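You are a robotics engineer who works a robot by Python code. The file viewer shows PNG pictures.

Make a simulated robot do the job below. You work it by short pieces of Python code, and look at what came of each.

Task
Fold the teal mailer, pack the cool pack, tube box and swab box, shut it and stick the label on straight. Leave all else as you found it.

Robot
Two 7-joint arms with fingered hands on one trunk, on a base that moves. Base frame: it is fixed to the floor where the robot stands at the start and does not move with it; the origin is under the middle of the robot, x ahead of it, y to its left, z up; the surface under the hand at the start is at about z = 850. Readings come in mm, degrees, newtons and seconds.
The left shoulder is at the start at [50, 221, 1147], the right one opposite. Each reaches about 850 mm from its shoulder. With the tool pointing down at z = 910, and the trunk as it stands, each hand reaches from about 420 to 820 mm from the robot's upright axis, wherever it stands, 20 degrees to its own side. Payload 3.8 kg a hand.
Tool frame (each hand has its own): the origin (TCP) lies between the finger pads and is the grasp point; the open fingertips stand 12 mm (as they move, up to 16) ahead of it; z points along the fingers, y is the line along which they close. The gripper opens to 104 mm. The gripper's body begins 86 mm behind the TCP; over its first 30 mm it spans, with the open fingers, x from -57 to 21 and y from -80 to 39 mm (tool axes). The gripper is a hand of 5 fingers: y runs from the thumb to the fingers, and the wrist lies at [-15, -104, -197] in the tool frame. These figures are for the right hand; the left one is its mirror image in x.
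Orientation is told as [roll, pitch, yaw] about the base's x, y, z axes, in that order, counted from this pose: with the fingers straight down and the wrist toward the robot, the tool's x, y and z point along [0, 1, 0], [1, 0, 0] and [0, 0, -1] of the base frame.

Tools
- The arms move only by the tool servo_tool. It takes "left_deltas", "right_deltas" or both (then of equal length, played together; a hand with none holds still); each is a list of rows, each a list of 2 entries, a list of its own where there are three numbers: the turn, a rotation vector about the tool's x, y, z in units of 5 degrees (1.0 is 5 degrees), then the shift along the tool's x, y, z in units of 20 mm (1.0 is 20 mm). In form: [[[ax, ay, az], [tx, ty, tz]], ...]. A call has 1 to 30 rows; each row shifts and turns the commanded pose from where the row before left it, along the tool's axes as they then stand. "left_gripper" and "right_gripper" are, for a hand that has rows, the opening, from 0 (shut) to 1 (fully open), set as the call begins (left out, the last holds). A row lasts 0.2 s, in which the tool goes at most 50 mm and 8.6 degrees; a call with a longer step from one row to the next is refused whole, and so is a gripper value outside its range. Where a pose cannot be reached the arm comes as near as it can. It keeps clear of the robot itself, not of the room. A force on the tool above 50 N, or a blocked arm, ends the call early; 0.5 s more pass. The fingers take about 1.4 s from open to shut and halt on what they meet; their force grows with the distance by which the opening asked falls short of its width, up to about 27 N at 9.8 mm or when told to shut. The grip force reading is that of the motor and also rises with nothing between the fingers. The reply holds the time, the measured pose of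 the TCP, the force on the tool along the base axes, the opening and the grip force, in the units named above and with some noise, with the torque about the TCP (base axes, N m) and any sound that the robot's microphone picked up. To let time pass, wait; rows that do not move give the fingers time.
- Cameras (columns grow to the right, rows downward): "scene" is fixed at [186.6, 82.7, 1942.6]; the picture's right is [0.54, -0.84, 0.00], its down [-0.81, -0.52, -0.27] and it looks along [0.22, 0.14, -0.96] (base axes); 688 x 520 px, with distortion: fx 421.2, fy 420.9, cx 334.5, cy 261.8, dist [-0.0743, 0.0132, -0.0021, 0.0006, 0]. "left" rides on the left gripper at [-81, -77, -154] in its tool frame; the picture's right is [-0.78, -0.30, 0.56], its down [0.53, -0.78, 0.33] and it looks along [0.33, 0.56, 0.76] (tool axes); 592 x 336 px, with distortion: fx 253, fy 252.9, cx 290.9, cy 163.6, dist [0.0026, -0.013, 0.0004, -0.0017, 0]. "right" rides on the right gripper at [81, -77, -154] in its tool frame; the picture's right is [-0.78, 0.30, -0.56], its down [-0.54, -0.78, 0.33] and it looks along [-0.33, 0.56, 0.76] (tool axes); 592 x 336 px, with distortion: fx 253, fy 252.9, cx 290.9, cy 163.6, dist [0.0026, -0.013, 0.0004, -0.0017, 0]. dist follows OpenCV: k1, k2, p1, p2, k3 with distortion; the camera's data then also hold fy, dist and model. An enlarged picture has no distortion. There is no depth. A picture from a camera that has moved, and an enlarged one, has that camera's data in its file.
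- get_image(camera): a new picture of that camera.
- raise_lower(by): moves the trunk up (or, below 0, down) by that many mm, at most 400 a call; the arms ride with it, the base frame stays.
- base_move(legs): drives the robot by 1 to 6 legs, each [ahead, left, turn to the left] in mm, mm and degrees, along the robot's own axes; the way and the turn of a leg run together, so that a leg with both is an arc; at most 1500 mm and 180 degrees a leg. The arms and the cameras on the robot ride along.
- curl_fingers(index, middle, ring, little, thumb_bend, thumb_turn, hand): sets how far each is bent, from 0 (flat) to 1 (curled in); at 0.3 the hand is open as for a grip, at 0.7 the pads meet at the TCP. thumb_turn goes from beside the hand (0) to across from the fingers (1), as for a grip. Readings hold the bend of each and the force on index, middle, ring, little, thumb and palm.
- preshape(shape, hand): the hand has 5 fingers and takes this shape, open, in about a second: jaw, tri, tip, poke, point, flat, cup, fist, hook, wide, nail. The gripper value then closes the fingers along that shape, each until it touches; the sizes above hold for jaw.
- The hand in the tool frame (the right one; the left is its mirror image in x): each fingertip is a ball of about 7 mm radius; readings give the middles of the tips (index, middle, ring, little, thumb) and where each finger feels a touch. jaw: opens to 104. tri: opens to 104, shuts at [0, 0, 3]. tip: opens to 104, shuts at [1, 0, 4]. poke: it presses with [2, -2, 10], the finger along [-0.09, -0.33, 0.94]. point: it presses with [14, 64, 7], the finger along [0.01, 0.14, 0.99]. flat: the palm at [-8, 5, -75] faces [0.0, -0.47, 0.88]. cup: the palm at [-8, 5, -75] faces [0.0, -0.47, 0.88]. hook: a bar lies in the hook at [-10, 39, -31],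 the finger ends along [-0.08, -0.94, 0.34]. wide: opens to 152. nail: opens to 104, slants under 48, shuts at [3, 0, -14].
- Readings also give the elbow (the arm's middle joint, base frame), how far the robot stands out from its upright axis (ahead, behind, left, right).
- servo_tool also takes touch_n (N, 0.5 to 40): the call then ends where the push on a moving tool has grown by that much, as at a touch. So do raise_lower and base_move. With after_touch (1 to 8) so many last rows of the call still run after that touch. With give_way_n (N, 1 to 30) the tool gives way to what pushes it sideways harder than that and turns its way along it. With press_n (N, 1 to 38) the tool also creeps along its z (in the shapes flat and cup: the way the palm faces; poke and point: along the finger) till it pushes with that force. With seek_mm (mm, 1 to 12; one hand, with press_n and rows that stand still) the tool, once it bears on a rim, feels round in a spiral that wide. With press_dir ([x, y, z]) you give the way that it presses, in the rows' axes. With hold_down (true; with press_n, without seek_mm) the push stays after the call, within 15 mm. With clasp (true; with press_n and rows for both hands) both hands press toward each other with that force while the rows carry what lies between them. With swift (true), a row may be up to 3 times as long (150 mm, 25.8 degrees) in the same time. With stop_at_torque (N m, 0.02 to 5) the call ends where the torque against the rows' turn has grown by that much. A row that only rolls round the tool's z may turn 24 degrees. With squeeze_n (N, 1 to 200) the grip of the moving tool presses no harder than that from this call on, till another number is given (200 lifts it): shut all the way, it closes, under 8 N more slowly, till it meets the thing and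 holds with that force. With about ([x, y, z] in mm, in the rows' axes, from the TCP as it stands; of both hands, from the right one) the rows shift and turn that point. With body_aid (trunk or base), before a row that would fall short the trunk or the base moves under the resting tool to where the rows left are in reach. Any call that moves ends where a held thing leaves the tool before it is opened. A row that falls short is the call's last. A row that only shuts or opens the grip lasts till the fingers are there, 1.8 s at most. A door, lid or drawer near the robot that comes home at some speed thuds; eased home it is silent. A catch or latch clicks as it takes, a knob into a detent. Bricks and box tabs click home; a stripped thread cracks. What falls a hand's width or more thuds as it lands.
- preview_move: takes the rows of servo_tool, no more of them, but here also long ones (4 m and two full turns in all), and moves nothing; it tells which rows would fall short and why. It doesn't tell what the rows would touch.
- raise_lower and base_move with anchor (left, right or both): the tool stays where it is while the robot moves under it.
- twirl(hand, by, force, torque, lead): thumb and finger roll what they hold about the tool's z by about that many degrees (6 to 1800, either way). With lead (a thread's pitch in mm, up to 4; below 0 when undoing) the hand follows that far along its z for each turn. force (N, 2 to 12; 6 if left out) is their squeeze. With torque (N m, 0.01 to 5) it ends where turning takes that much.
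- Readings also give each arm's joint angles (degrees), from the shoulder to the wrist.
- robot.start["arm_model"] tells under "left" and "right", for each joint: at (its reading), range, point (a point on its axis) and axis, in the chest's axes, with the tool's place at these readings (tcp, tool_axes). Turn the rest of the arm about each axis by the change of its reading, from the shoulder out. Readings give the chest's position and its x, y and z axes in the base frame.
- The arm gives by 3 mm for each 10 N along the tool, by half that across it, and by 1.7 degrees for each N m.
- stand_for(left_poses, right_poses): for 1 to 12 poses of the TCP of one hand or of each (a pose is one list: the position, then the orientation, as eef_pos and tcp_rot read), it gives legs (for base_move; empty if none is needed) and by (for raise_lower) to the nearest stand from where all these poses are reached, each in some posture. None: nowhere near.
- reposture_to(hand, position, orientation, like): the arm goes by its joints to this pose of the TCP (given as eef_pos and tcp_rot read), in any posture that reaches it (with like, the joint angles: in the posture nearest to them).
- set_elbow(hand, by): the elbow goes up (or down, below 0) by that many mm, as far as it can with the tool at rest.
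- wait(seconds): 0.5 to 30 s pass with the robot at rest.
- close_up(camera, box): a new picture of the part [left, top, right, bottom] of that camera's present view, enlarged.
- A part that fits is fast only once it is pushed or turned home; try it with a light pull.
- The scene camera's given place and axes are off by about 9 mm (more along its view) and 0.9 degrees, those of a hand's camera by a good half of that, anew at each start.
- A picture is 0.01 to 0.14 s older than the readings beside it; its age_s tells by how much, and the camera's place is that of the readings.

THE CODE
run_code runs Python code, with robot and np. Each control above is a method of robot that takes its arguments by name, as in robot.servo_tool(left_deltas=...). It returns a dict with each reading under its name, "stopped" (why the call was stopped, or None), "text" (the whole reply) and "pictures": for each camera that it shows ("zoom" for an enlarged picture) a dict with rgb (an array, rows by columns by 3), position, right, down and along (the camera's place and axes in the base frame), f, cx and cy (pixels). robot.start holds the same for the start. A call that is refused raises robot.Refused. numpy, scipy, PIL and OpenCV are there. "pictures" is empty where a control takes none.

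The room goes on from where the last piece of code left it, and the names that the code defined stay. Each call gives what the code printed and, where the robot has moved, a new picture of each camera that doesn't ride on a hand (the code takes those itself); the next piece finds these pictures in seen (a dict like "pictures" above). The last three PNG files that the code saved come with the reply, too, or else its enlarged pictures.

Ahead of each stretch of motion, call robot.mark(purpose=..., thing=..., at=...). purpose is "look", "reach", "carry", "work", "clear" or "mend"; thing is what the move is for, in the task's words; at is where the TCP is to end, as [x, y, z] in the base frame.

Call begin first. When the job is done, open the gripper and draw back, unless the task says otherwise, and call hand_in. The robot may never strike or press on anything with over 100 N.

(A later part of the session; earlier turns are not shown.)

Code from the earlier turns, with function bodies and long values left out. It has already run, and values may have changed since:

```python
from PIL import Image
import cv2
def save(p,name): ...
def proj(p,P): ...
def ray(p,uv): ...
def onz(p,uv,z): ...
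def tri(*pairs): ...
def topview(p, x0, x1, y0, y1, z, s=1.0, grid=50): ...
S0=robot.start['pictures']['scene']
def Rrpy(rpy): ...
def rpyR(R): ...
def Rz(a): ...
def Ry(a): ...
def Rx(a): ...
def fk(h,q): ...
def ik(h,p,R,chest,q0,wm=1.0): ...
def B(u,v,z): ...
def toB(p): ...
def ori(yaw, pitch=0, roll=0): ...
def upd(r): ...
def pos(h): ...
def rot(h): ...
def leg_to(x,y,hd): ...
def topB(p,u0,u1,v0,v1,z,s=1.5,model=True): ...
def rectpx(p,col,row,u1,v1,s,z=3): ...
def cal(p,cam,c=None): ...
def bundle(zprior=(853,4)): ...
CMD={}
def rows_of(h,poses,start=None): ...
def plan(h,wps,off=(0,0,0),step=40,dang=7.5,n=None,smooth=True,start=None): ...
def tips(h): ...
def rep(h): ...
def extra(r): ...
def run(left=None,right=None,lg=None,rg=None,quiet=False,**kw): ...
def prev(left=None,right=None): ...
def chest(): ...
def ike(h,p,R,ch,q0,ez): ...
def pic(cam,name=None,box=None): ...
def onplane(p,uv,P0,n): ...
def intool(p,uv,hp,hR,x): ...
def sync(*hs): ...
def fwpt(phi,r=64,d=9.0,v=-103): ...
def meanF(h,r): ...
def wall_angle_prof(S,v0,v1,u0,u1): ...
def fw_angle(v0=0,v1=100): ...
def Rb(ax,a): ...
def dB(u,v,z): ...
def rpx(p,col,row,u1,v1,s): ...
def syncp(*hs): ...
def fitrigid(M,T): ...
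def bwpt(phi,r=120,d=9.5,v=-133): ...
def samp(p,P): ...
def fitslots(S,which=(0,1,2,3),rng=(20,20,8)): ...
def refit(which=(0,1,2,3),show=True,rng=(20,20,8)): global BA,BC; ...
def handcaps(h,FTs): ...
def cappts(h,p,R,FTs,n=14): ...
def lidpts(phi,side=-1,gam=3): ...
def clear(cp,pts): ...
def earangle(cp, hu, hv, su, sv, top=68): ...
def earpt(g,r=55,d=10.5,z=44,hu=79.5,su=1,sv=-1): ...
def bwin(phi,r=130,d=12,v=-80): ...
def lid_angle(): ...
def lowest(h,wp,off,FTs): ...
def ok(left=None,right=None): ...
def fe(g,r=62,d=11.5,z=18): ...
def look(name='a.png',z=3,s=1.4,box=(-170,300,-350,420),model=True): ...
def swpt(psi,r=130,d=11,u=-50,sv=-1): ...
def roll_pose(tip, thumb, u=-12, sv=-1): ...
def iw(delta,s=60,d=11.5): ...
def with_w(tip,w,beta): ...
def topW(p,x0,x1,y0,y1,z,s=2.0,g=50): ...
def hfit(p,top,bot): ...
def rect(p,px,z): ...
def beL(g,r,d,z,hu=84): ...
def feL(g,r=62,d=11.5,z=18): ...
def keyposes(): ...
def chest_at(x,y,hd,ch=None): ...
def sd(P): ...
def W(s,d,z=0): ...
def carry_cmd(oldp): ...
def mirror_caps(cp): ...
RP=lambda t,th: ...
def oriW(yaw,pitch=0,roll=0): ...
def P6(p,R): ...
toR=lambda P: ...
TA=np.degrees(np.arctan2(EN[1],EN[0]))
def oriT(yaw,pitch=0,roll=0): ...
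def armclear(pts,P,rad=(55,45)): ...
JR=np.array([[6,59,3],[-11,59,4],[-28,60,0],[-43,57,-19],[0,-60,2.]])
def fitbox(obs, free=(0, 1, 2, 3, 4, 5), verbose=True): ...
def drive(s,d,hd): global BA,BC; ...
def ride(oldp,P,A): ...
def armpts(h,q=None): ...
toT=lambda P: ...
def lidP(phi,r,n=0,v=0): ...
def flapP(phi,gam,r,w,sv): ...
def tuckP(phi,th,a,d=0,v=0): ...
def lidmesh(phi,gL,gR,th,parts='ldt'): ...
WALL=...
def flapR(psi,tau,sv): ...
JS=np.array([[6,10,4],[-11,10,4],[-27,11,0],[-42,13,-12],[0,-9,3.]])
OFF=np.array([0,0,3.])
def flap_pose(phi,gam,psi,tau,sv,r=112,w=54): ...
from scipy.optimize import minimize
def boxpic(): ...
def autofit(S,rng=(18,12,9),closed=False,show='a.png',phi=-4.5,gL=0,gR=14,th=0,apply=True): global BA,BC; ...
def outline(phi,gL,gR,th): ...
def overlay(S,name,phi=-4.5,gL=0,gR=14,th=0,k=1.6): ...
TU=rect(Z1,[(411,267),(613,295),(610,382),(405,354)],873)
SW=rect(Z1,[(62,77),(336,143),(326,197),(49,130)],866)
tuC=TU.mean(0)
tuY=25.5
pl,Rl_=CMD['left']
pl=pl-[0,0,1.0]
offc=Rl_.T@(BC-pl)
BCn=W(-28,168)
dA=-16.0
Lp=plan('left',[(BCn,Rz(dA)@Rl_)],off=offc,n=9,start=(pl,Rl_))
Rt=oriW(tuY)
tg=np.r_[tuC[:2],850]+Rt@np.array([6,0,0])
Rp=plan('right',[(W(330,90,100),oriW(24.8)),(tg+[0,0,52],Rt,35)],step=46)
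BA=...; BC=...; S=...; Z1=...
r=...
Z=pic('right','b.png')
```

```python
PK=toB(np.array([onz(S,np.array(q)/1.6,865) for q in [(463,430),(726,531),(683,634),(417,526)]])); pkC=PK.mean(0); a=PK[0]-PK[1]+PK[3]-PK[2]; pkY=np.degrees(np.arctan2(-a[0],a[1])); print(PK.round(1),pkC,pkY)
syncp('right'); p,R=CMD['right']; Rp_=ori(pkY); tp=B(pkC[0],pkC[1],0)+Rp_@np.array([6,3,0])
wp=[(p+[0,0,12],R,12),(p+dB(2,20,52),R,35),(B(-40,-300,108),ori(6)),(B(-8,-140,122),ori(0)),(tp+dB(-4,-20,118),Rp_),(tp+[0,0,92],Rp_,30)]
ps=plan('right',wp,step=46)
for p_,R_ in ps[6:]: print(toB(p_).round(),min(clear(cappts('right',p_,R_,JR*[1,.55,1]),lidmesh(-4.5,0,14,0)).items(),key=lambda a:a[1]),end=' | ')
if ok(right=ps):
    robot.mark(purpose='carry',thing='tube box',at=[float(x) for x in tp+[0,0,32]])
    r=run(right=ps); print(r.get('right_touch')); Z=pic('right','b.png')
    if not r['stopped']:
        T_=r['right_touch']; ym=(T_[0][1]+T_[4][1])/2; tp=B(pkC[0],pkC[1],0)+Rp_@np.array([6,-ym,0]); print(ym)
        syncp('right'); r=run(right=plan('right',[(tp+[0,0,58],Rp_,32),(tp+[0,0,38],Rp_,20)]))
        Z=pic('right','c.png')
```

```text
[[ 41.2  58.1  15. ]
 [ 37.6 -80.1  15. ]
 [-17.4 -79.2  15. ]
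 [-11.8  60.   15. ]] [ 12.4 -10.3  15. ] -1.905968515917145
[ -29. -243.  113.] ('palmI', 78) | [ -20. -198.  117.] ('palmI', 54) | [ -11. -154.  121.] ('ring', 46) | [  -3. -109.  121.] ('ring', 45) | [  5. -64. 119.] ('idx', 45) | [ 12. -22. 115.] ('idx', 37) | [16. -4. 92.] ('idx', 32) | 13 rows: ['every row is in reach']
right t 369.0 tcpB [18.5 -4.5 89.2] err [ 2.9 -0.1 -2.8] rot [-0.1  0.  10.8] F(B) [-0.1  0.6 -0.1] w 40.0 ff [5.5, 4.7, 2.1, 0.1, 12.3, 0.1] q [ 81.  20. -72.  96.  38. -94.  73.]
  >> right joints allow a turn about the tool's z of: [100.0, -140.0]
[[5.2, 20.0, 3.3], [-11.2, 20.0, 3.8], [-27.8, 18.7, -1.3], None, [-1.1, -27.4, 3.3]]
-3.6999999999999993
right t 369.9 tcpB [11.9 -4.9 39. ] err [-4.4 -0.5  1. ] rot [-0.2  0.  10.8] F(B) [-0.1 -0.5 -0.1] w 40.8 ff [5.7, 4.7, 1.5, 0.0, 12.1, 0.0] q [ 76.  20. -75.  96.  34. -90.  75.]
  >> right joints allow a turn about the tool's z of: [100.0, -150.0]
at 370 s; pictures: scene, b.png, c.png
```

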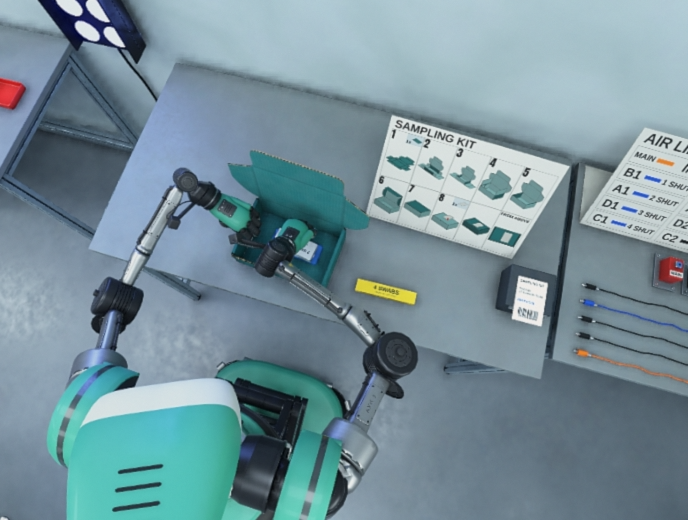

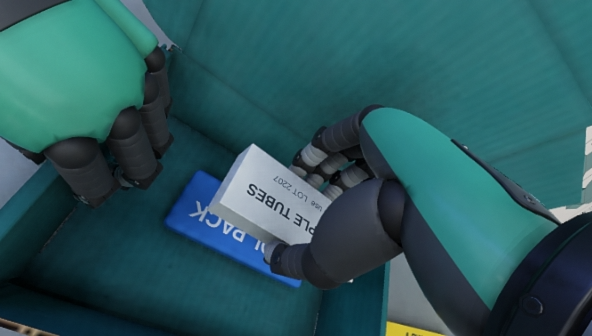

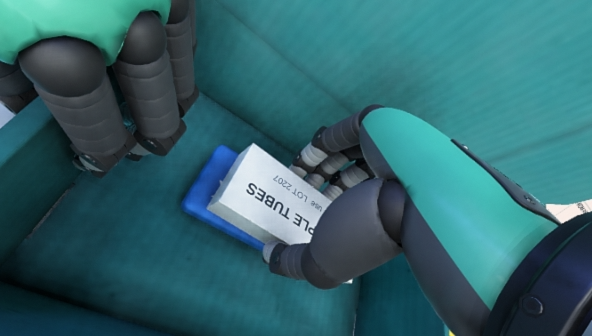

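```python
p,R=CMD['right']; p=p+dB(2,0,0)
r=run(right=[(p-[0,0,dz],R) for dz in (4,8,12)],touch_n=2.5); print(r.get('right_touch'))
syncp('right'); p,R=CMD['right']
robot.mark(purpose='clear',thing='tube box',at=[float(x) for x in B(0,-60,120)])
r=run(right=[(p+[0,0,0.5],R)]*2,rg=64/104,squeeze_n=200); print(r.get('right_touch'))
swC=SW.mean(0); Rs=oriW(19.3); sg=np.r_[swC[:2],850]+Rs@np.array([6,0,0])
ps=plan('right',[(p+[0,0,26],R,26),(B(6,-14,104),ori(0),38),(B(-4,-90,120),ori(2)),(B(-14,-190,116),ori(5)),(sg+[0,0,80]+dB(0,10,0),Rs),(sg+[0,0,42],Rs,35)],step=46)
robot.mark(purpose='reach',thing='swab box',at=[float(x) for x in sg+[0,0,13]])
if ok(right=ps):
    r=run(right=ps)
    S=boxpic(); autofit(S,(6,6,3)); Z=pic('right','b.png'); Z1=pic('scene','c.png',[345,262,490,371])
```

```text
right t 371.0 tcpB [15.3 -5.1 34.8] err [0. 0. 0.] rot [-0.1  0.  10.8] F(B) [0.3 0.5 0.7] w 40.9 ff [5.4, 4.9, 1.8, 0.0, 11.7, 0.1] q [ 76.  20. -75.  96.  34. -89.  75.]
STOPPED stopped in row 3 (right hand): the force on the tool changed by as much as was asked; the commanded pose now lies on the row's line, as far along as the tool got
  >> right joints allow a turn about the tool's z of: [100.0, -140.0]
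  >> stopped in row 3 (right hand): the force on the tool changed by as much as was asked; the commanded pose now lies on the row's line, as far along as the tool got
[[5.7, 19.7, 3.8], [-11.0, 19.3, 3.1], [-27.1, 19.0, -0.6], None, [0.1, -27.9, 3.5]]
right t 373.2 tcpB [14.8 -4.6 34.1] err [-0.5  0.5 -1.2] rot [-0.1  0.  10.8] F(B) [-0.3  0.5 -0.5] w 63.8 ff [0.0, 0.0, 0.1, 0.0, 0.0, 0.1] q [ 76.  20. -75.  96.  33. -89.  75.]
  >> right joints allow a turn about the tool's z of: [100.0, -140.0]
None
9 rows: ['every row is in reach']
right t 375.6 tcpB [ -23.4 -274.5   39. ] err [-1.8 -0.5 -3. ] rot [ 0.  -0.1 19.2] F(B) [-0.3 -0.2  1. ] w 63.8 ff [0.0, 0.0, 0.0, 0.0, 0.0, 0.1] q [ 61.  74. -60. 123.  50. -64.  51.]
  >> right joints allow a turn about the tool's z of: [130.0, -200.0]
autofit [ 2.  -0.1  0.8] -0.16
at 376 s; pictures: scene, a.png, b.png, c.png
```

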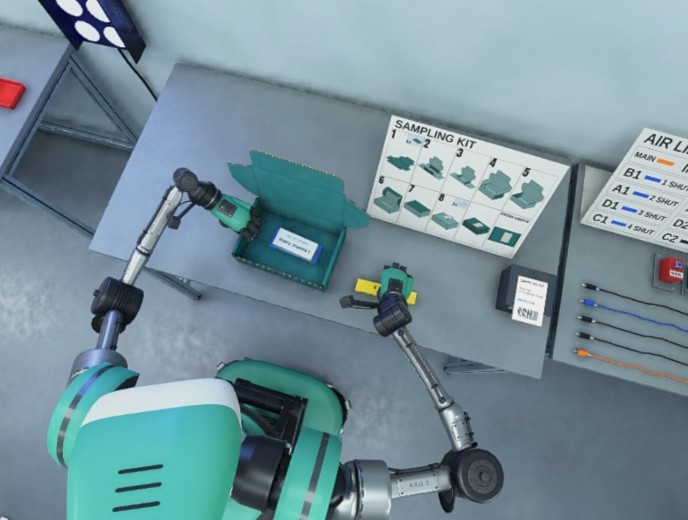

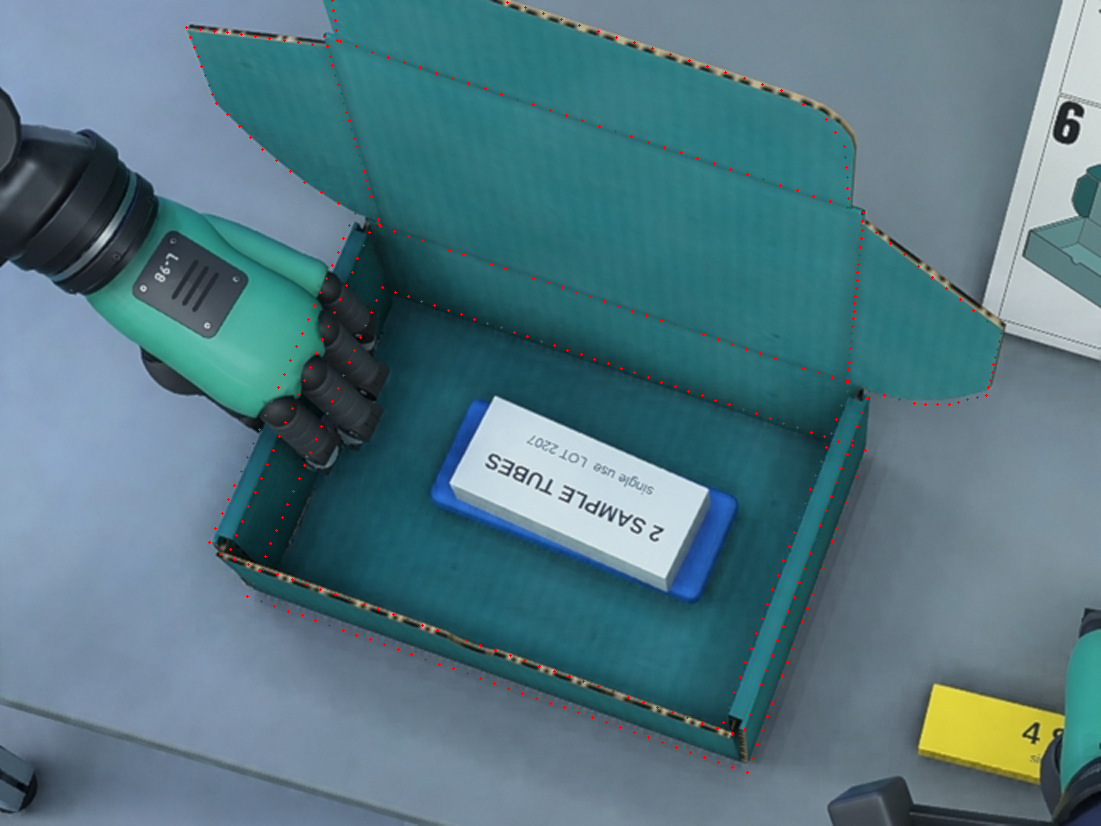

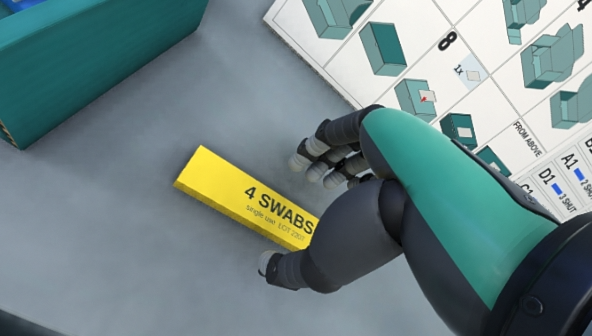

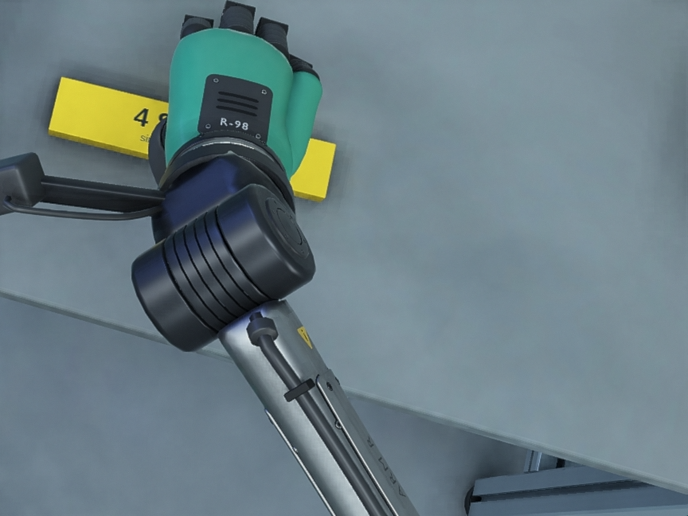

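```python
TB=toB(np.array([onz(S,np.array(q)/1.6,890) for q in [(494,396),(710,490),(666,584),(450,485)]])); tbC=TB.mean(0); a=TB[0]-TB[1]+TB[3]-TB[2]; tbY=np.degrees(np.arctan2(-a[0],a[1])); print(tbC,tbY)
syncp('right')
r=run(right=[(sg+[0,0,z],Rs) for z in (27,18,14.5,14.5)],rg=58/104); print(r.get('right_touch'),tips('right')[:,2]-850)
if not r['stopped'] and np.linalg.norm(r['right_ft_force'])<4:
    r=run(right=[CMD['right']],rg=0.0,squeeze_n=10); print(r.get('right_touch'),r['right_gripper_force']); zg=toB(pos('right'))[2]
    Z=pic('right','b.png')
    T_=r['right_touch']
    if T_ and T_[4] and 22<r['right_grip_width']<36:
        syncp('right'); p,R=CMD['right']; Rp_=ori(tbY*0.5); tp=B(tbC[0],tbC[1],0)+Rp_@np.array([6,2,0])
        wp=[(p+[0,0,12],R,12),(p+dB(0,0,55),R,35),(B(-16,-245,104),ori(4)),(B(-6,-140,118),ori(1)),(tp+dB(-4,-20,114),Rp_),(tp+[0,0,88],Rp_,30)]
        ps=plan('right',wp,step=46)
        if ok(right=ps):
            robot.mark(purpose='carry',thing='swab box',at=[float(x) for x in tp+[0,0,54]])
            r=run(right=ps); print(r.get('right_touch')); Z=pic('right','c.png')
```

```text
[  8.7 -11.5  40. ] -5.275717919856554
right t 376.6 tcpB [ -26.2 -272.1   17. ] err [1.2 1.5 2.5] rot [-0.1 -0.1 19.2] F(B) [-0.1 -1.2  0. ] w 57.6 ff [0.0, 0.0, 0.0, 0.0, 0.1, 0.0] q [ 58.  73. -62. 121.  47. -62.  52.]
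  >> right joints allow a turn about the tool's z of: [130.0, -200.0]
None [13.5 13.1 17.3 29.7 13.7]
right t 378.3 tcpB [ -26.3 -272.    17.2] err [1.2 1.6 2.7] rot [ 0.  -0.1 19.2] F(B) [-0.4 -0.5 -0.4] w 25.6 ff [4.7, 0.7, 1.4, 0.0, 7.0, 0.1] q [ 58.  73. -62. 121.  47. -62.  52.]
  >> right joints allow a turn about the tool's z of: [130.0, -200.0]
[[5.4, 12.8, 3.7], [-11.2, 11.6, 4.4], [-28.4, 11.9, 0.7], None, [0.0, -18.3, 3.1]] 10.3
10 rows: ['every row is in reach']
right t 380.8 tcpB [ 9.2 -5.9 87.4] err [-1.8 -0.3 -0.6] rot [-0.4 -0.2 11.3] F(B) [-1.2 -0.4  0.2] w 23.8 ff [5.9, 2.2, 1.8, 0.0, 9.8, 0.0] q [ 79.  20. -71.  98.  37. -95.  72.]
  >> right joints allow a turn about the tool's z of: [100.0, -150.0]
[[5.7, 12.7, 4.1], [-11.0, 11.6, 4.1], [-27.1, 12.3, 0.4], None, [-0.7, -18.5, 3.1]]
at 381 s; pictures: scene, b.png, c.png
```

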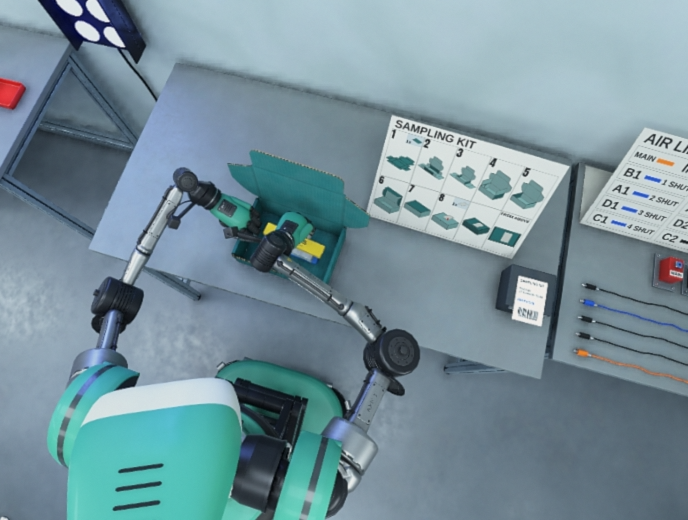

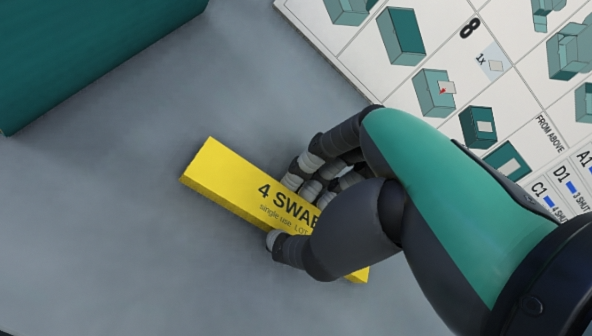

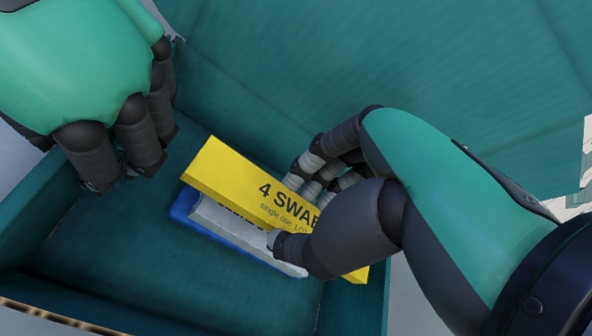

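```python
syncp('right'); tp=B(tbC[0],tbC[1],0)+Rp_@np.array([6,3,0])
r=run(right=[(tp+[0,0,74],Rp_),(tp+[0,0,65],Rp_)],quiet=True); print(toB(pos('right')),r['right_ft_force'])
r=run(right=[(tp+[0,0,z],Rp_) for z in (61,57,53)],touch_n=2.5); print(r.get('right_touch'))
syncp('right'); p,R=CMD['right']
robot.mark(purpose='clear',thing='swab box',at=[float(x) for x in p+[0,0,60]])
r=run(right=[(p+[0,0,0.5],R)]*2,rg=48/104,squeeze_n=200); print(r.get('right_touch'))
def tuck_pose(th,pitch,a=57,phi=-4.5,v=-20): R=ori(0,pitch); return (B(*tuckP(phi,th,a,0,v))-R@OFF,R)
t0=tuck_pose(0,-3)
ps=plan('right',[(p+[0,0,24],R,24),(B(22,-12,180),ori(0,-1)),(B(48,-18,305),ori(0,-2)),(B(72,-20,332),ori(0,-3),35),(t0[0]+dB(3,0,36),t0[1],30)],step=46)
for p_,R_ in ps: print(toB(p_).round(),min(clear(cappts('right',p_,R_,JR*[1,.53,1]),lidmesh(-4.5,0,14,0)).items(),key=lambda a:a[1]),end=' | ')
fold=plan('right',[t0,tuck_pose(30,-24),tuck_pose(60,-46),tuck_pose(85,-65),tuck_pose(108,-82)],start=ps[-1],step=16)
robot.mark(purpose='reach',thing='tuck flap of the lid',at=[float(x) for x in t0[0]])
if ok(right=ps+fold):
    r=run(right=ps)
    S=boxpic(); autofit(S,(6,6,3)); Z=pic('right','b.png')
```

```text
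[11.5 -5.  65.9] [1.3, 0.6, 0.1]
right t 382.8 tcpB [14.4 -5.8 59.7] err [0. 0. 0.] rot [-0.2 -0.2 11.1] F(B) [-0.1 -0.3  0.6] w 22.7 ff [6.1, 2.8, 1.4, 0.0, 10.2, 0.0] q [ 77.  20. -72.  97.  34. -92.  73.]
STOPPED stopped in row 3 (right hand): the force on the tool changed by as much as was asked; the commanded pose now lies on the row's line, as far along as the tool got
  >> right joints allow a turn about the tool's z of: [100.0, -150.0]
  >> stopped in row 3 (right hand): the force on the tool changed by as much as was asked; the commanded pose now lies on the row's line, as far along as the tool got
[[6.3, 12.3, 4.2], [-10.7, 13.0, 4.1], [-27.9, 12.4, 1.3], None, [-0.2, -18.8, 2.8]]
right t 384.4 tcpB [14.4 -5.8 60.1] err [ 0.   0.  -0.1] rot [-0.2 -0.3 11.1] F(B) [ 0.3  0.1 -0.2] w 46.0 ff [0.0, 0.0, 0.0, 0.0, 0.0, 0.0] q [ 77.  20. -72.  97.  34. -92.  73.]
  >> right joints allow a turn about the tool's z of: [100.0, -150.0]
None
[14. -6. 82.] ('idx', 33) | [ 17.  -8. 121.] ('idx', 33) | [ 21. -11. 162.] ('idx', 34) | [ 27. -13. 203.] ('idx', 31) | [ 35. -15. 244.] ('idx', 25) | [ 44. -17. 284.] ('idx', 20) | [ 58. -19. 316.] ('idx', 10) | [ 81. -20. 332.] ('mid', 16) | [108. -20. 331.] ('th', 28) | 22 rows: ['every row is in reach']
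right t 386.7 tcpB [107.2 -19.2 329.9] err [-0.7  0.8 -1.4] rot [-0.4 -2.6 13.5] F(B) [-0.2  0.  -1.2] w 46.0 ff [0.0, 0.0, 0.0, 0.0, 0.0, 0.0] q [108.   7. -63.  59.  52. -95.  46.]
  >> right joints allow a turn about the tool's z of: [40.0, -70.0]
  >> heard: click, click
autofit [-0.1  0.3 -0.1] -0.1
at 387 s; pictures: scene, a.png, b.png
```

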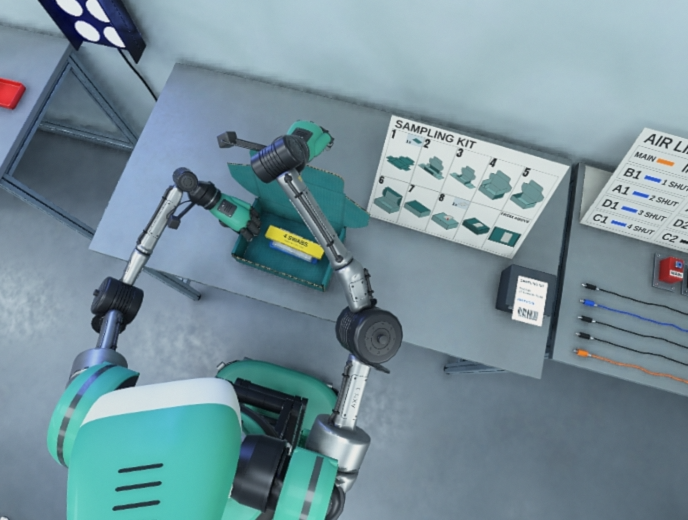

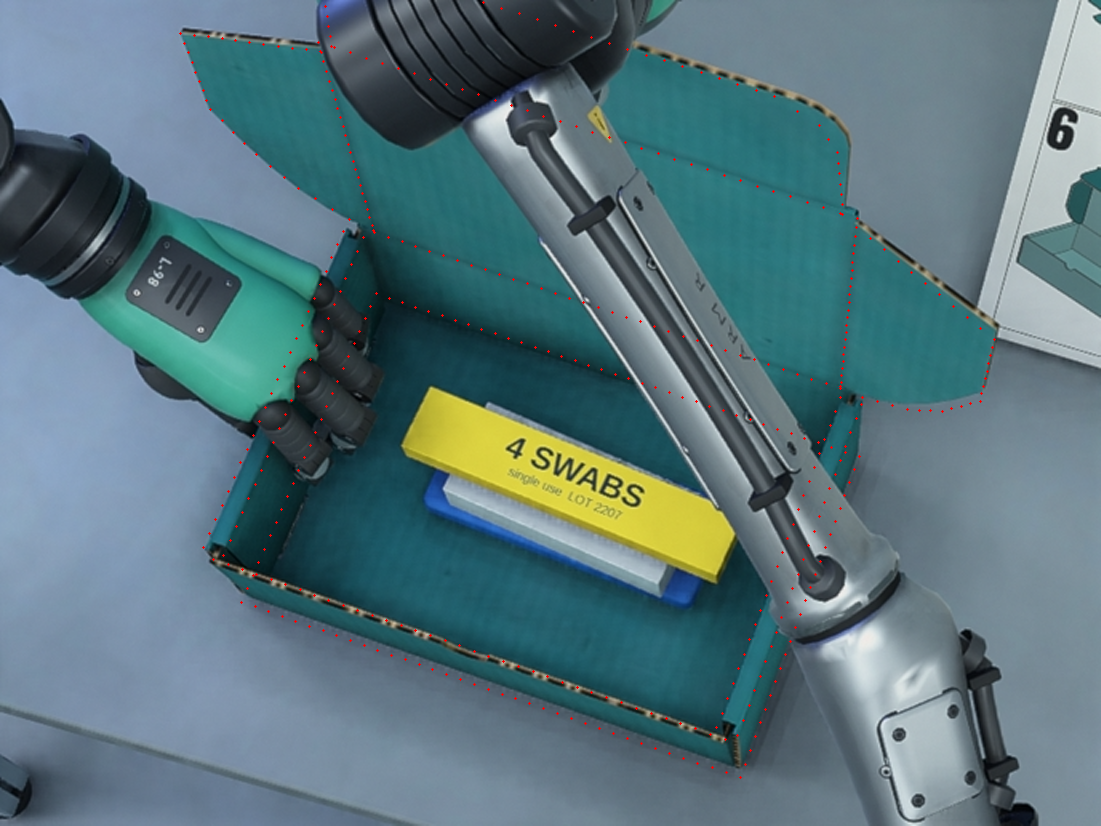

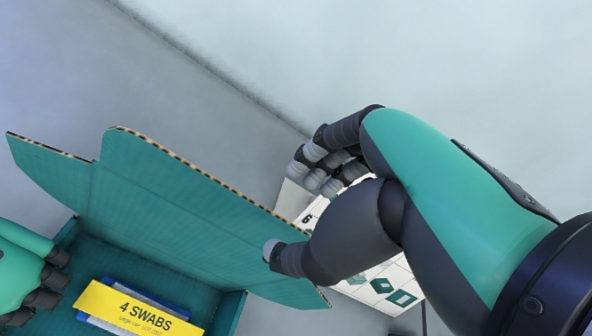

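```python
def line_uz(obs):
    # a line parallel to v seen in several pictures -> (u,z)
    A=[];b=[]
    for p,uv in obs:
        o,d=ray(p,uv); o=toB(o); d=d@Rz(BA); n=np.array([d[2],-d[0]]); n/=np.linalg.norm(n); A.append(n); b.append(n@o[[0,2]])
    x=np.linalg.lstsq(np.array(A),np.array(b),rcond=None)[0]; return x.round(1),(np.array(A)@x-b).round(1)
print(line_uz([(Z,(170,152)),(Z,(250,203)),(Z,(290,225)),(S,(660/1.6,53/1.6)),(S,(780/1.6,92/1.6))]),tuckP(-4.5,0,70))
print(toB(tips('right')))
L=pic('left','c.png')
```

```text
(array([ 19.2, 487.3]), array([-0.3, -0.1, -0.1,  0.3,  0.2])) [106.    0.  305.3]
[[138.8 -13.2 326.3]
 [139.6 -30.8 327.9]
 [138.4 -46.5 330.8]
 [138.8 -62.2 342.6]
 [ 75.8 -19.8 325.6]]
at 387 s; pictures: c.png
```

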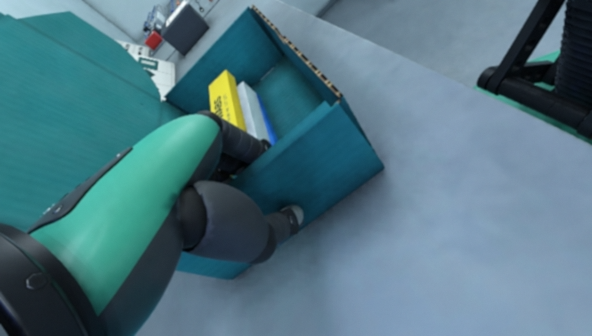

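```python
print([toB(onz(Z,q,850+305)) for q in [(170,152),(250,203)]])
syncp('right'); t0=(t0[0]+dB(1,0,0),t0[1])
r=run(right=plan('right',[t0],step=14),rg=30/104); print(r.get('right_touch'))
r=run(right=[t0],rg=0.0,squeeze_n=14); print(r.get('right_touch'),r['right_fingertips'],r['right_gripper_force'])
S=boxpic(); overlay(S,'a.png'); Z=pic('right','b.png')
```

```text
[array([109.1,  68.4, 305. ]), array([106.3,   1.6, 305. ])]
right t 387.8 tcpB [106.6 -20.9 294.6] err [ 0.6 -0.7 -0.7] rot [-0.2 -2.7 13.5] F(B) [0.9 0.2 0.4] w 29.3 ff [0.0, 0.0, 0.0, 0.0, 0.0, 0.0] q [104.  10. -63.  66.  50. -94.  50.]
  >> right joints allow a turn about the tool's z of: [50.0, -80.0]
None
right t 389.4 tcpB [106.4 -20.8 294.9] err [ 0.4 -0.6 -0.4] rot [-0.2 -2.6 13.7] F(B) [-0.5 -0.5  0.6] w 0.0 ff [4.9, 2.2, 2.3, 2.7, 12.4, 0.0] q [104.  10. -63.  66.  50. -94.  49.]
  >> right joints allow a turn about the tool's z of: [50.0, -80.0]
[[6.1, -0.7, 3.2], [-10.5, -1.6, 3.3], [-28.2, -1.9, 0.9], [-43.5, -0.2, -12.5], [0.3, -4.1, 4.9]] [[5.7, 3.3, 4.8], [-11.2, 4.4, 3.5], [-28.1, 4.5, 0.7], [-42.9, 3.5, -12.8], [-0.3, -10.4, 2.8]] 13.4
at 389 s; pictures: scene, a.png, b.png
```

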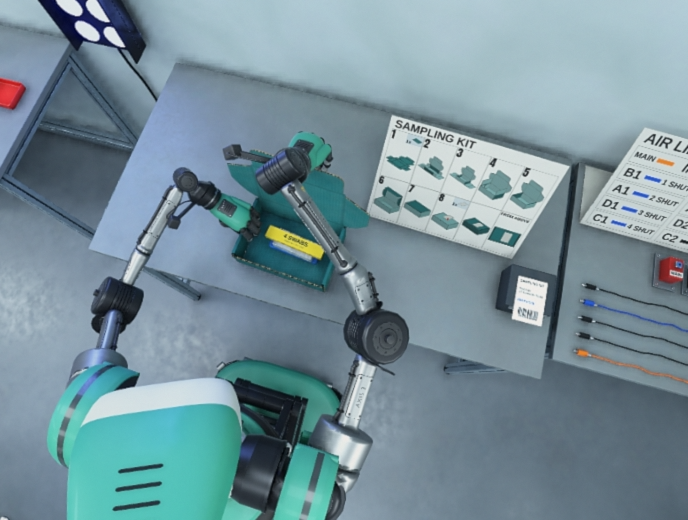

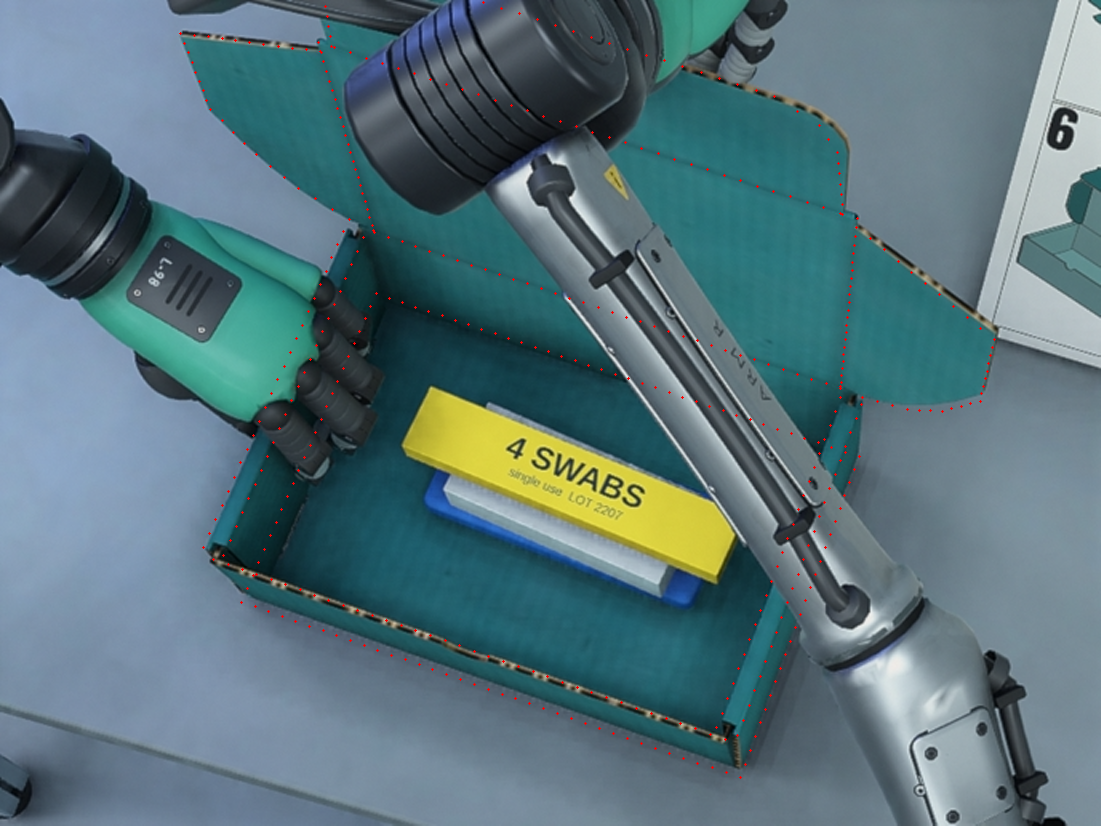

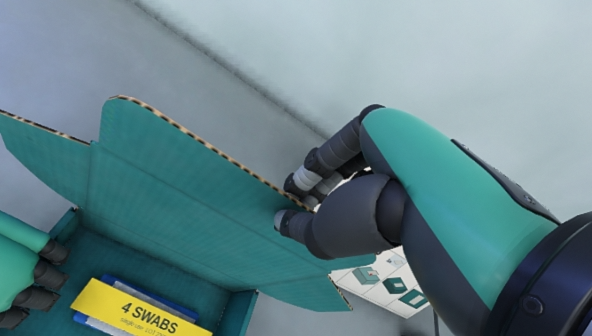

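```python
OFT=np.array([0,-3,4.])
def tuck_wp(th,pitch,a=56,phi=-4.5,v=-20.5): return (B(*tuckP(phi,th,a,0,v)),ori(0,pitch))
print(toB(pos('right')+rot('right')@OFT),tuckP(-4.5,0,56))
fold=plan('right',[tuck_wp(t_,p_) for t_,p_ in ((15,-13),(30,-25),(45,-37),(60,-49),(75,-61),(90,-72),(104,-82))],off=OFT,step=14,dang=7)
robot.mark(purpose='work',thing='tuck flap of the lid',at=[float(x) for x in fold[-1][0]])
if ok(right=fold):
    r=run(right=fold+[fold[-1]]); print(r.get('right_touch'),r['right_moment'],toB(np.array(r['right_elbow'])),r['left_ft_force'])
    S=boxpic(); overlay(S,'a.png',th=104); Z=pic('right','b.png'); L=pic('left','c.png')
```

```text
[103.6 -20.8 290.8] [104.9   0.  291.3]
12 rows: ['every row is in reach']
right t 392.4 tcpB [ 37.9 -20.4 232.1] err [-3.9  0.1  2.3] rot [ -0.1 -82.1  13.7] F(B) [-0.3  0.1  4.8] w 0.0 ff [9.2, 4.8, 4.2, 0.1, 13.3, 0.1] q [  86.   27. -102.  110.  -45.  -95.  101.]
  >> right joints allow a turn about the tool's z of: [130.0, -140.0]
[[5.9, 0.1, 5.1], [-10.7, -0.9, 5.1], [-26.9, -1.1, 2.6], None, [-0.3, -3.8, 1.0]] [-0.09, -0.12, -0.02] [-203.4 -356.1  234.5] [0.7, -0.3, -1.3]
at 392 s; pictures: scene, a.png, b.png, c.png
```

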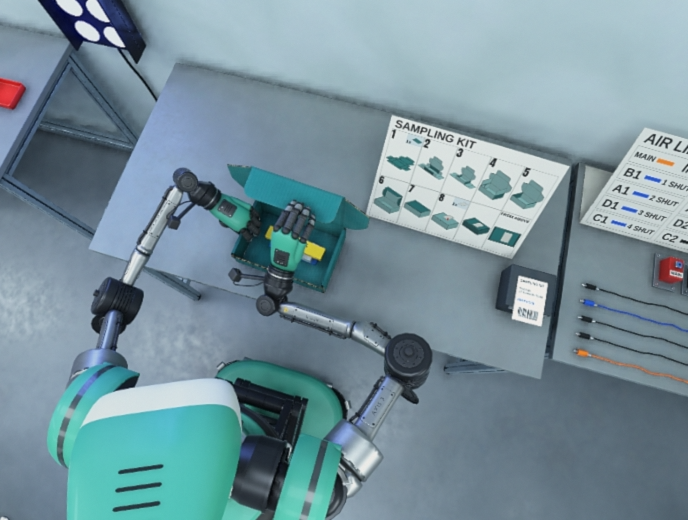

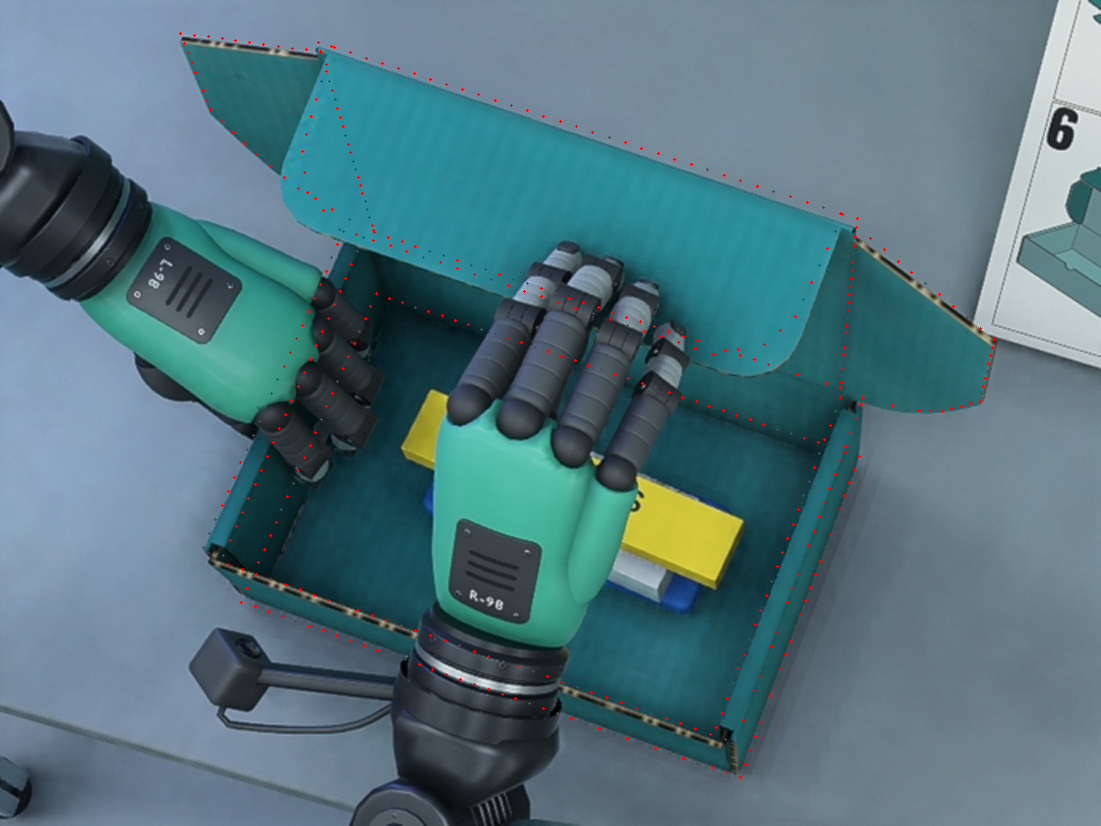

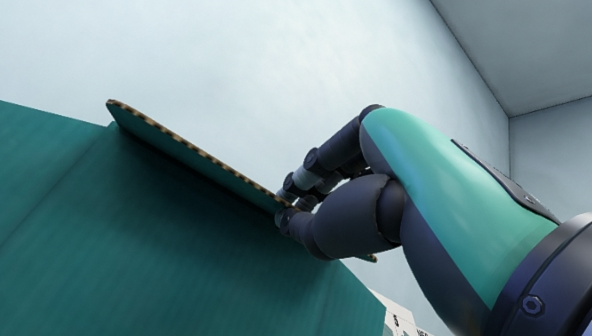

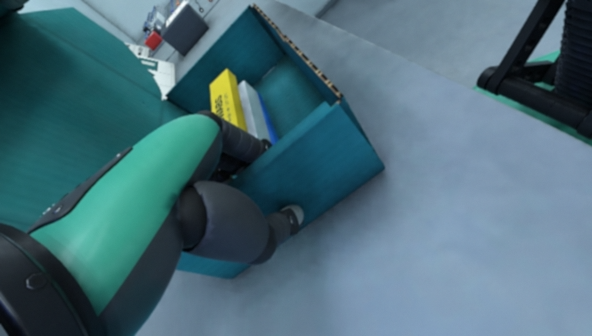

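```python
back=plan('right',[tuck_wp(88,-74),tuck_wp(74,-66),tuck_wp(64,-60)],off=OFT,step=14,dang=7)
robot.mark(purpose='clear',thing='tuck flap of the lid',at=[float(x) for x in back[-1][0]-back[-1][1]@np.array([0,0,35])])
r=run(right=back); print(r.get('right_touch'))
syncp('left'); pl,Rl_=CMD['left']; p,R=CMD['right']
r=run([(pl,Rl_)]*4,[(p,R)]*2+[(p-R@np.array([0,0,d_]),R) for d_ in (14,36)],lg=42/104,rg=42/104,squeeze_n=200); print(r.get('left_touch'),r.get('right_touch'))
S=boxpic(); autofit(S,(8,6,4),th=62); Z=pic('right','b.png'); L=pic('left','c.png')
```

```text
right t 393.6 tcpB [ 49.6 -21.5 268.1] err [-0.7 -1.  -0.4] rot [ -0.7 -59.6  14.1] F(B) [0.8 0.4 0.1] w 0.0 ff [6.6, 2.2, 3.6, 0.7, 13.2, 0.0] q [ 92.  30. -87. 117. -12. -90.  88.]
  >> right joints allow a turn about the tool's z of: [90.0, -100.0]
[[6.3, -0.9, 3.7], [-10.7, -0.2, 4.0], [-26.6, -1.2, 0.6], [-42.9, -2.2, -11.8], [-0.4, -3.9, 2.7]]
left t 396.2 tcpB [ -9.  126.2  32.3] err [-0.1 -0.1  0. ] rot [ -0.8  -9.1 -83.5] F(B) [0.2 0.4 0.6] w 42.8 ff [0.0, 0.1, 0.0, 0.0, 0.0, 0.0] q [ 57.  28. -31.  72.  89. -97. -73.]
right t 396.2 tcpB [ 19.  -21.2 286.9] err [-0.2 -0.7  0.4] rot [ -0.1 -59.7  13.7] F(B) [0.1 0.3 0.1] w 39.9 ff [0.0, 0.1, 0.1, 0.0, 0.1, 0.0] q [ 93.  29. -85. 122. -10. -95.  85.]
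  >> left joints allow a turn about the tool's z of: [100.0, -150.0]
  >> right joints allow a turn about the tool's z of: [80.0, -280.0]
None None
autofit [-2.  -0.1 -0.5] -0.15
at 396 s; pictures: scene, a.png, b.png, c.png
```

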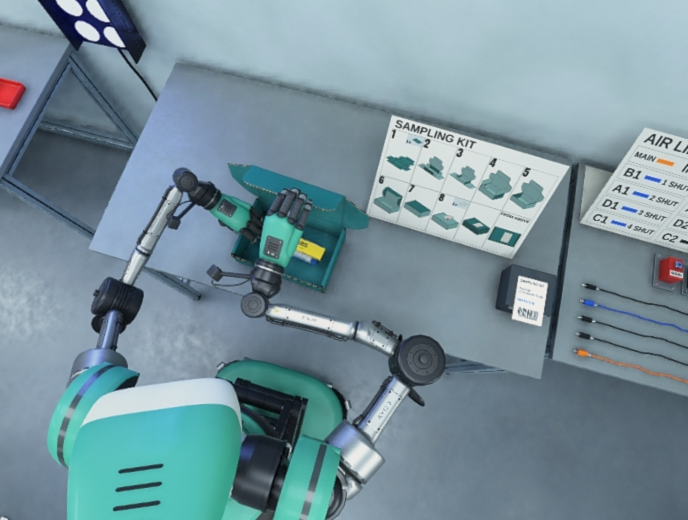

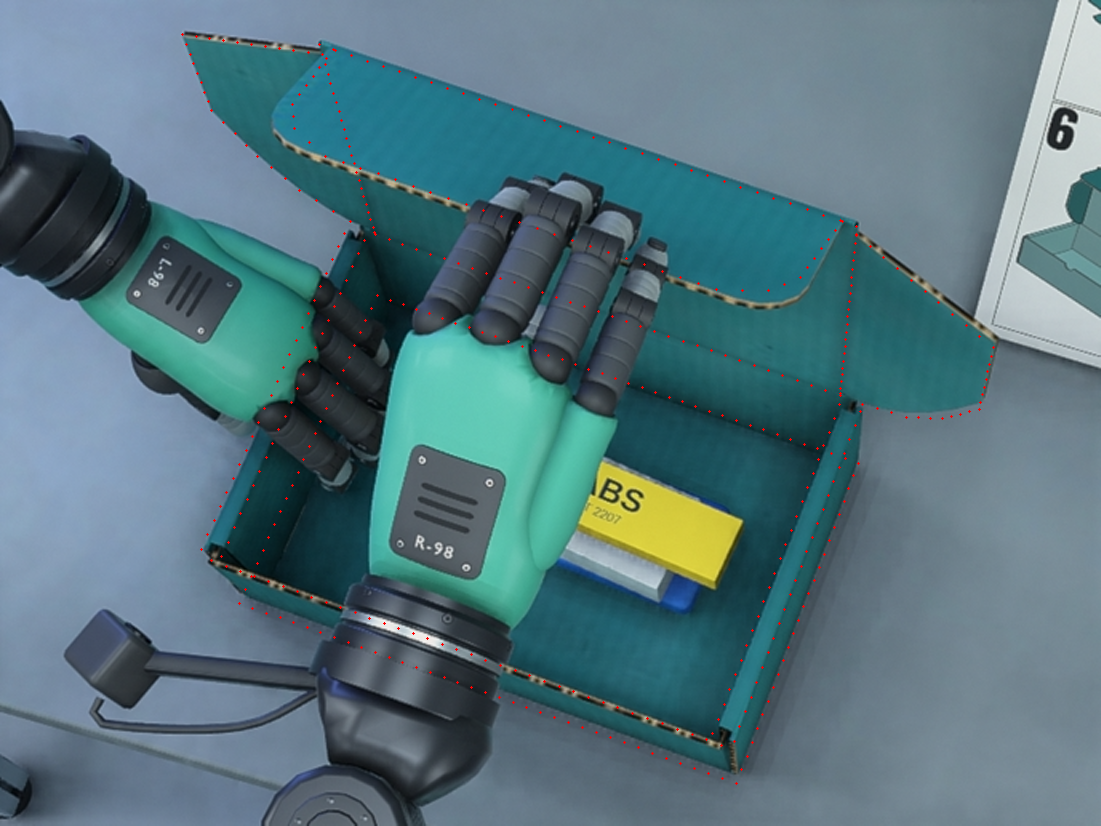

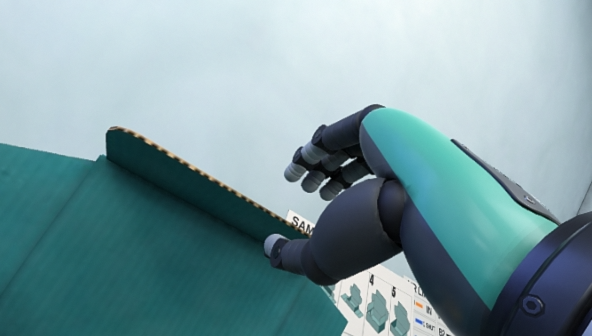

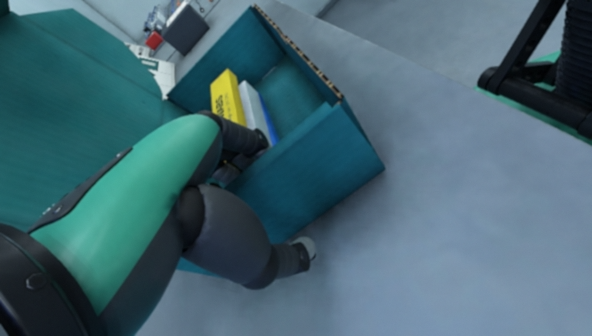

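```python
def lidmesh(phi,gL,gR,th,parts='ldt'):
    P=[]
    if 'l' in parts: P+=[lidP(phi,r,0,v) for r in np.arange(0,161,8) for v in np.arange(-116,117,8)]
    if 'd' in parts:
        for sv,g in ((1,gL),(-1,gR)):
            for r in np.arange(2,154,6):
                dep=np.interp(r,[2,5,20,40,70,130,153],[0,12,35,52,68,68,0]); P+=[flapP(phi,g,r,w,sv) for w in list(np.arange(0,dep,6))+[dep]]
    if 't' in parts:
        for a in np.arange(0,71,5):
            hw=np.interp(a,[0,45,60,70],[112,112,106,90]); P+=[tuckP(phi,th,a,0,v) for v in list(np.arange(-hw,hw,6))+[hw]]
    return np.array(P)
def flapR2(phi,gam,tau,lag,sv):
    f,g,t,L=np.radians([phi,gam,tau,lag]); up=np.array([-np.sin(f),0,np.cos(f)]); back=np.array([np.cos(f),0,np.sin(f)]); out=np.array([0,sv,0.])
    n=back*np.cos(g)+out*np.sin(g); e=back*np.sin(g)-out*np.cos(g); a=e*np.cos(t)-up*np.sin(t)
    z=np.cos(L)*a-np.sin(L)*n; y=np.cos(L)*n+np.sin(L)*a
    return Rz(BA)@np.c_[np.cross(y,z),y,z]
GR,GW=114,53
def fwp(phi,gam,tau,lag,sv): return (B(*flapP(phi,gam,GR,GW,sv)),flapR2(phi,gam,tau,lag,sv))
def swing(g0): return [(-4.5,g0,35,-5),(-4.5,g0+(98-g0)*.2,36,2),(-4.5,g0+(98-g0)*.4,37,9),(-4.5,g0+(98-g0)*.6,38,15),(-4,g0+(98-g0)*.8,39,20),(-3,98,40,24)]
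down=[(8,98,45,24),(18,98,49,24),(28,98,53,24),(38,98,56,24)]
ch=chest()
for h,sv,g0 in (('right',-1,14),('left',1,0)):
    q=np.array([50,45,-26,94,80,-56,46.]); m_=np.array([-sv,1,1])
    for k in swing(g0)+down:
        P,R=fwp(*k,sv); p=P-R@OFT; q,e,m,pts=ik(h,p,R,ch,q); cp=cappts(h,p,R,JS*m_)
        print(h,k,round(e),round(m),q.round(),'wrist',toB(pts[5]).round(),'elb',toB(pts[3]).round(),'cam',cp[-1][1][0].round(),min(clear(cp,lidmesh(k[0],0,0,62,'lt')).items(),key=lambda a:a[1]),min(clear(cp,WALL).items(),key=lambda a:a[1]))
```

```text
right (-4.5, 14, 35, -5) 0 35 [ 53.  55. -34. 109.  57. -53.  82.] wrist [ -63. -299.  300.] elb [-309. -485.  185.] cam [  -7. -221.  351.] ('idx', 43) ('ring', 102)
right (-4.5, 30.8, 36, 2) 0 28 [ 55.  54. -37. 116.  45. -65. 102.] wrist [ -91. -263.  313.] elb [-303. -482.  187.] cam [ -18. -197.  359.] ('idx', 42) ('ring', 100)
right (-4.5, 47.6, 37, 9) 0 24 [ 61.  51. -43. 120.  38. -78. 118.] wrist [-112. -223.  324.] elb [-286. -471.  195.] cam [ -24. -173.  365.] ('idx', 41) ('ring', 95)
right (-4.5, 64.4, 38, 15) 0 23 [ 70.  47. -53. 121.  34. -91. 134.] wrist [-125. -177.  332.] elb [-259. -452.  210.] cam [ -27. -148.  370.] ('idx', 39) ('ring', 90)
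right (-4, 81.2, 39, 20) 0 11 [  77.   40.  -61.  118.   31. -104.  150.] wrist [-132. -126.  335.] elb [-231. -419.  223.] cam [ -30. -122.  371.] ('idx', 39) ('lit', 83)
right (-3, 98, 40, 24) 0 0 [  82.   31.  -67.  113.   30. -115.  164.] wrist [-130.  -73.  335.] elb [-206. -377.  234.] cam [-30. -94. 371.] ('th', 37) ('lit', 79)
right (8, 98, 45, 24) 0 0 [  79.   34.  -70.  120.   23. -115.  170.] wrist [-166.  -74.  306.] elb [-215. -389.  221.] cam [-69. -96. 351.] ('th', 32) ('lit', 64)
right (18, 98, 49, 24) 1 0 [  72.   35.  -71.  126.   12. -115.  172.] wrist [-195.  -76.  272.] elb [-227. -395.  195.] cam [-104.  -98.  328.] ('th', 28) ('lit', 47)
right (28, 98, 53, 24) 0 5 [  42.   25.  -52.  129.  -22. -110.  151.] wrist [-220.  -77.  235.] elb [-297. -357.   78.] cam [-135. -100.  300.] ('th', 24) ('lit', 27)
right (38, 98, 56, 24) 0 14 [  9.   2. -36. 130. -54. -80. 133.] wrist [-240.  -79.  191.] elb [-446. -257.    5.] cam [-164. -101.  265.] ('th', 20) ('lit', 6)
left (-4.5, 0, 35, -5) 0 55 [ 61.  42. -30.  80.  88. -60.  34.] wrist [-14. 335. 296.] elb [-320.  373.  182.] cam [ 22. 246. 349.] ('idx', 43) ('ring', 103)
left (-4.5, 19.6, 36, 2) 0 48 [ 61.  52. -37.  96.  75. -55.  63.] wrist [-59. 299. 310.] elb [-350.  404.  198.] cam [ -0. 220. 358.] ('idx', 42) ('ring', 101)
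left (-4.5, 39.2, 37, 9) 0 37 [ 65.  57. -45. 107.  60. -59.  93.] wrist [-94. 253. 322.] elb [-360.  417.  218.] cam [-14. 192. 365.] ('idx', 41) ('ring', 97)
left (-4.5, 58.8, 38, 15) 0 29 [ 67.  54. -48. 115.  46. -73. 116.] wrist [-118.  199.  331.] elb [-346.  408.  216.] cam [-24. 162. 369.] ('idx', 39) ('ring', 91)
left (-4, 78.4, 39, 20) 0 25 [ 71.  47. -53. 117.  35. -90. 135.] wrist [-131.  138.  335.] elb [-315.  383.  214.] cam [-29. 128. 371.] ('idx', 39) ('lit', 84)
left (-3, 98, 40, 24) 0 6 [  71.   34.  -54.  114.   24. -109.  148.] wrist [-130.   73.  335.] elb [-277.  331.  194.] cam [-30.  94. 371.] ('th', 37) ('lit', 79)
left (8, 98, 45, 24) 0 6 [  52.   27.  -41.  123.    3. -109.  139.] wrist [-166.   74.  305.] elb [-310.  304.  118.] cam [-69.  96. 351.] ('th', 32) ('lit', 64)
left (18, 98, 49, 24) 0 15 [ 29.   9. -27. 129. -23. -98. 119.] wrist [-195.   76.  272.] elb [-377.  213.   35.] cam [-104.   98.  328.] ('th', 28) ('lit', 47)
left (28, 98, 53, 24) 0 11 [ 16.   4. -25. 133. -32. -85. 118.] wrist [-220.   77.  235.] elb [-436.  186.   12.] cam [-135.  100.  300.] ('th', 24) ('lit', 27)
left (38, 98, 56, 24) 0 10 [  6.   6. -25. 134. -38. -71. 125.] wrist [-240.   79.  191.] elb [-487.  193.    5.] cam [-164.  101.  265.] ('th', 20) ('lit', 6)
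at 396 s; pictures: none, as the robot has not moved
```

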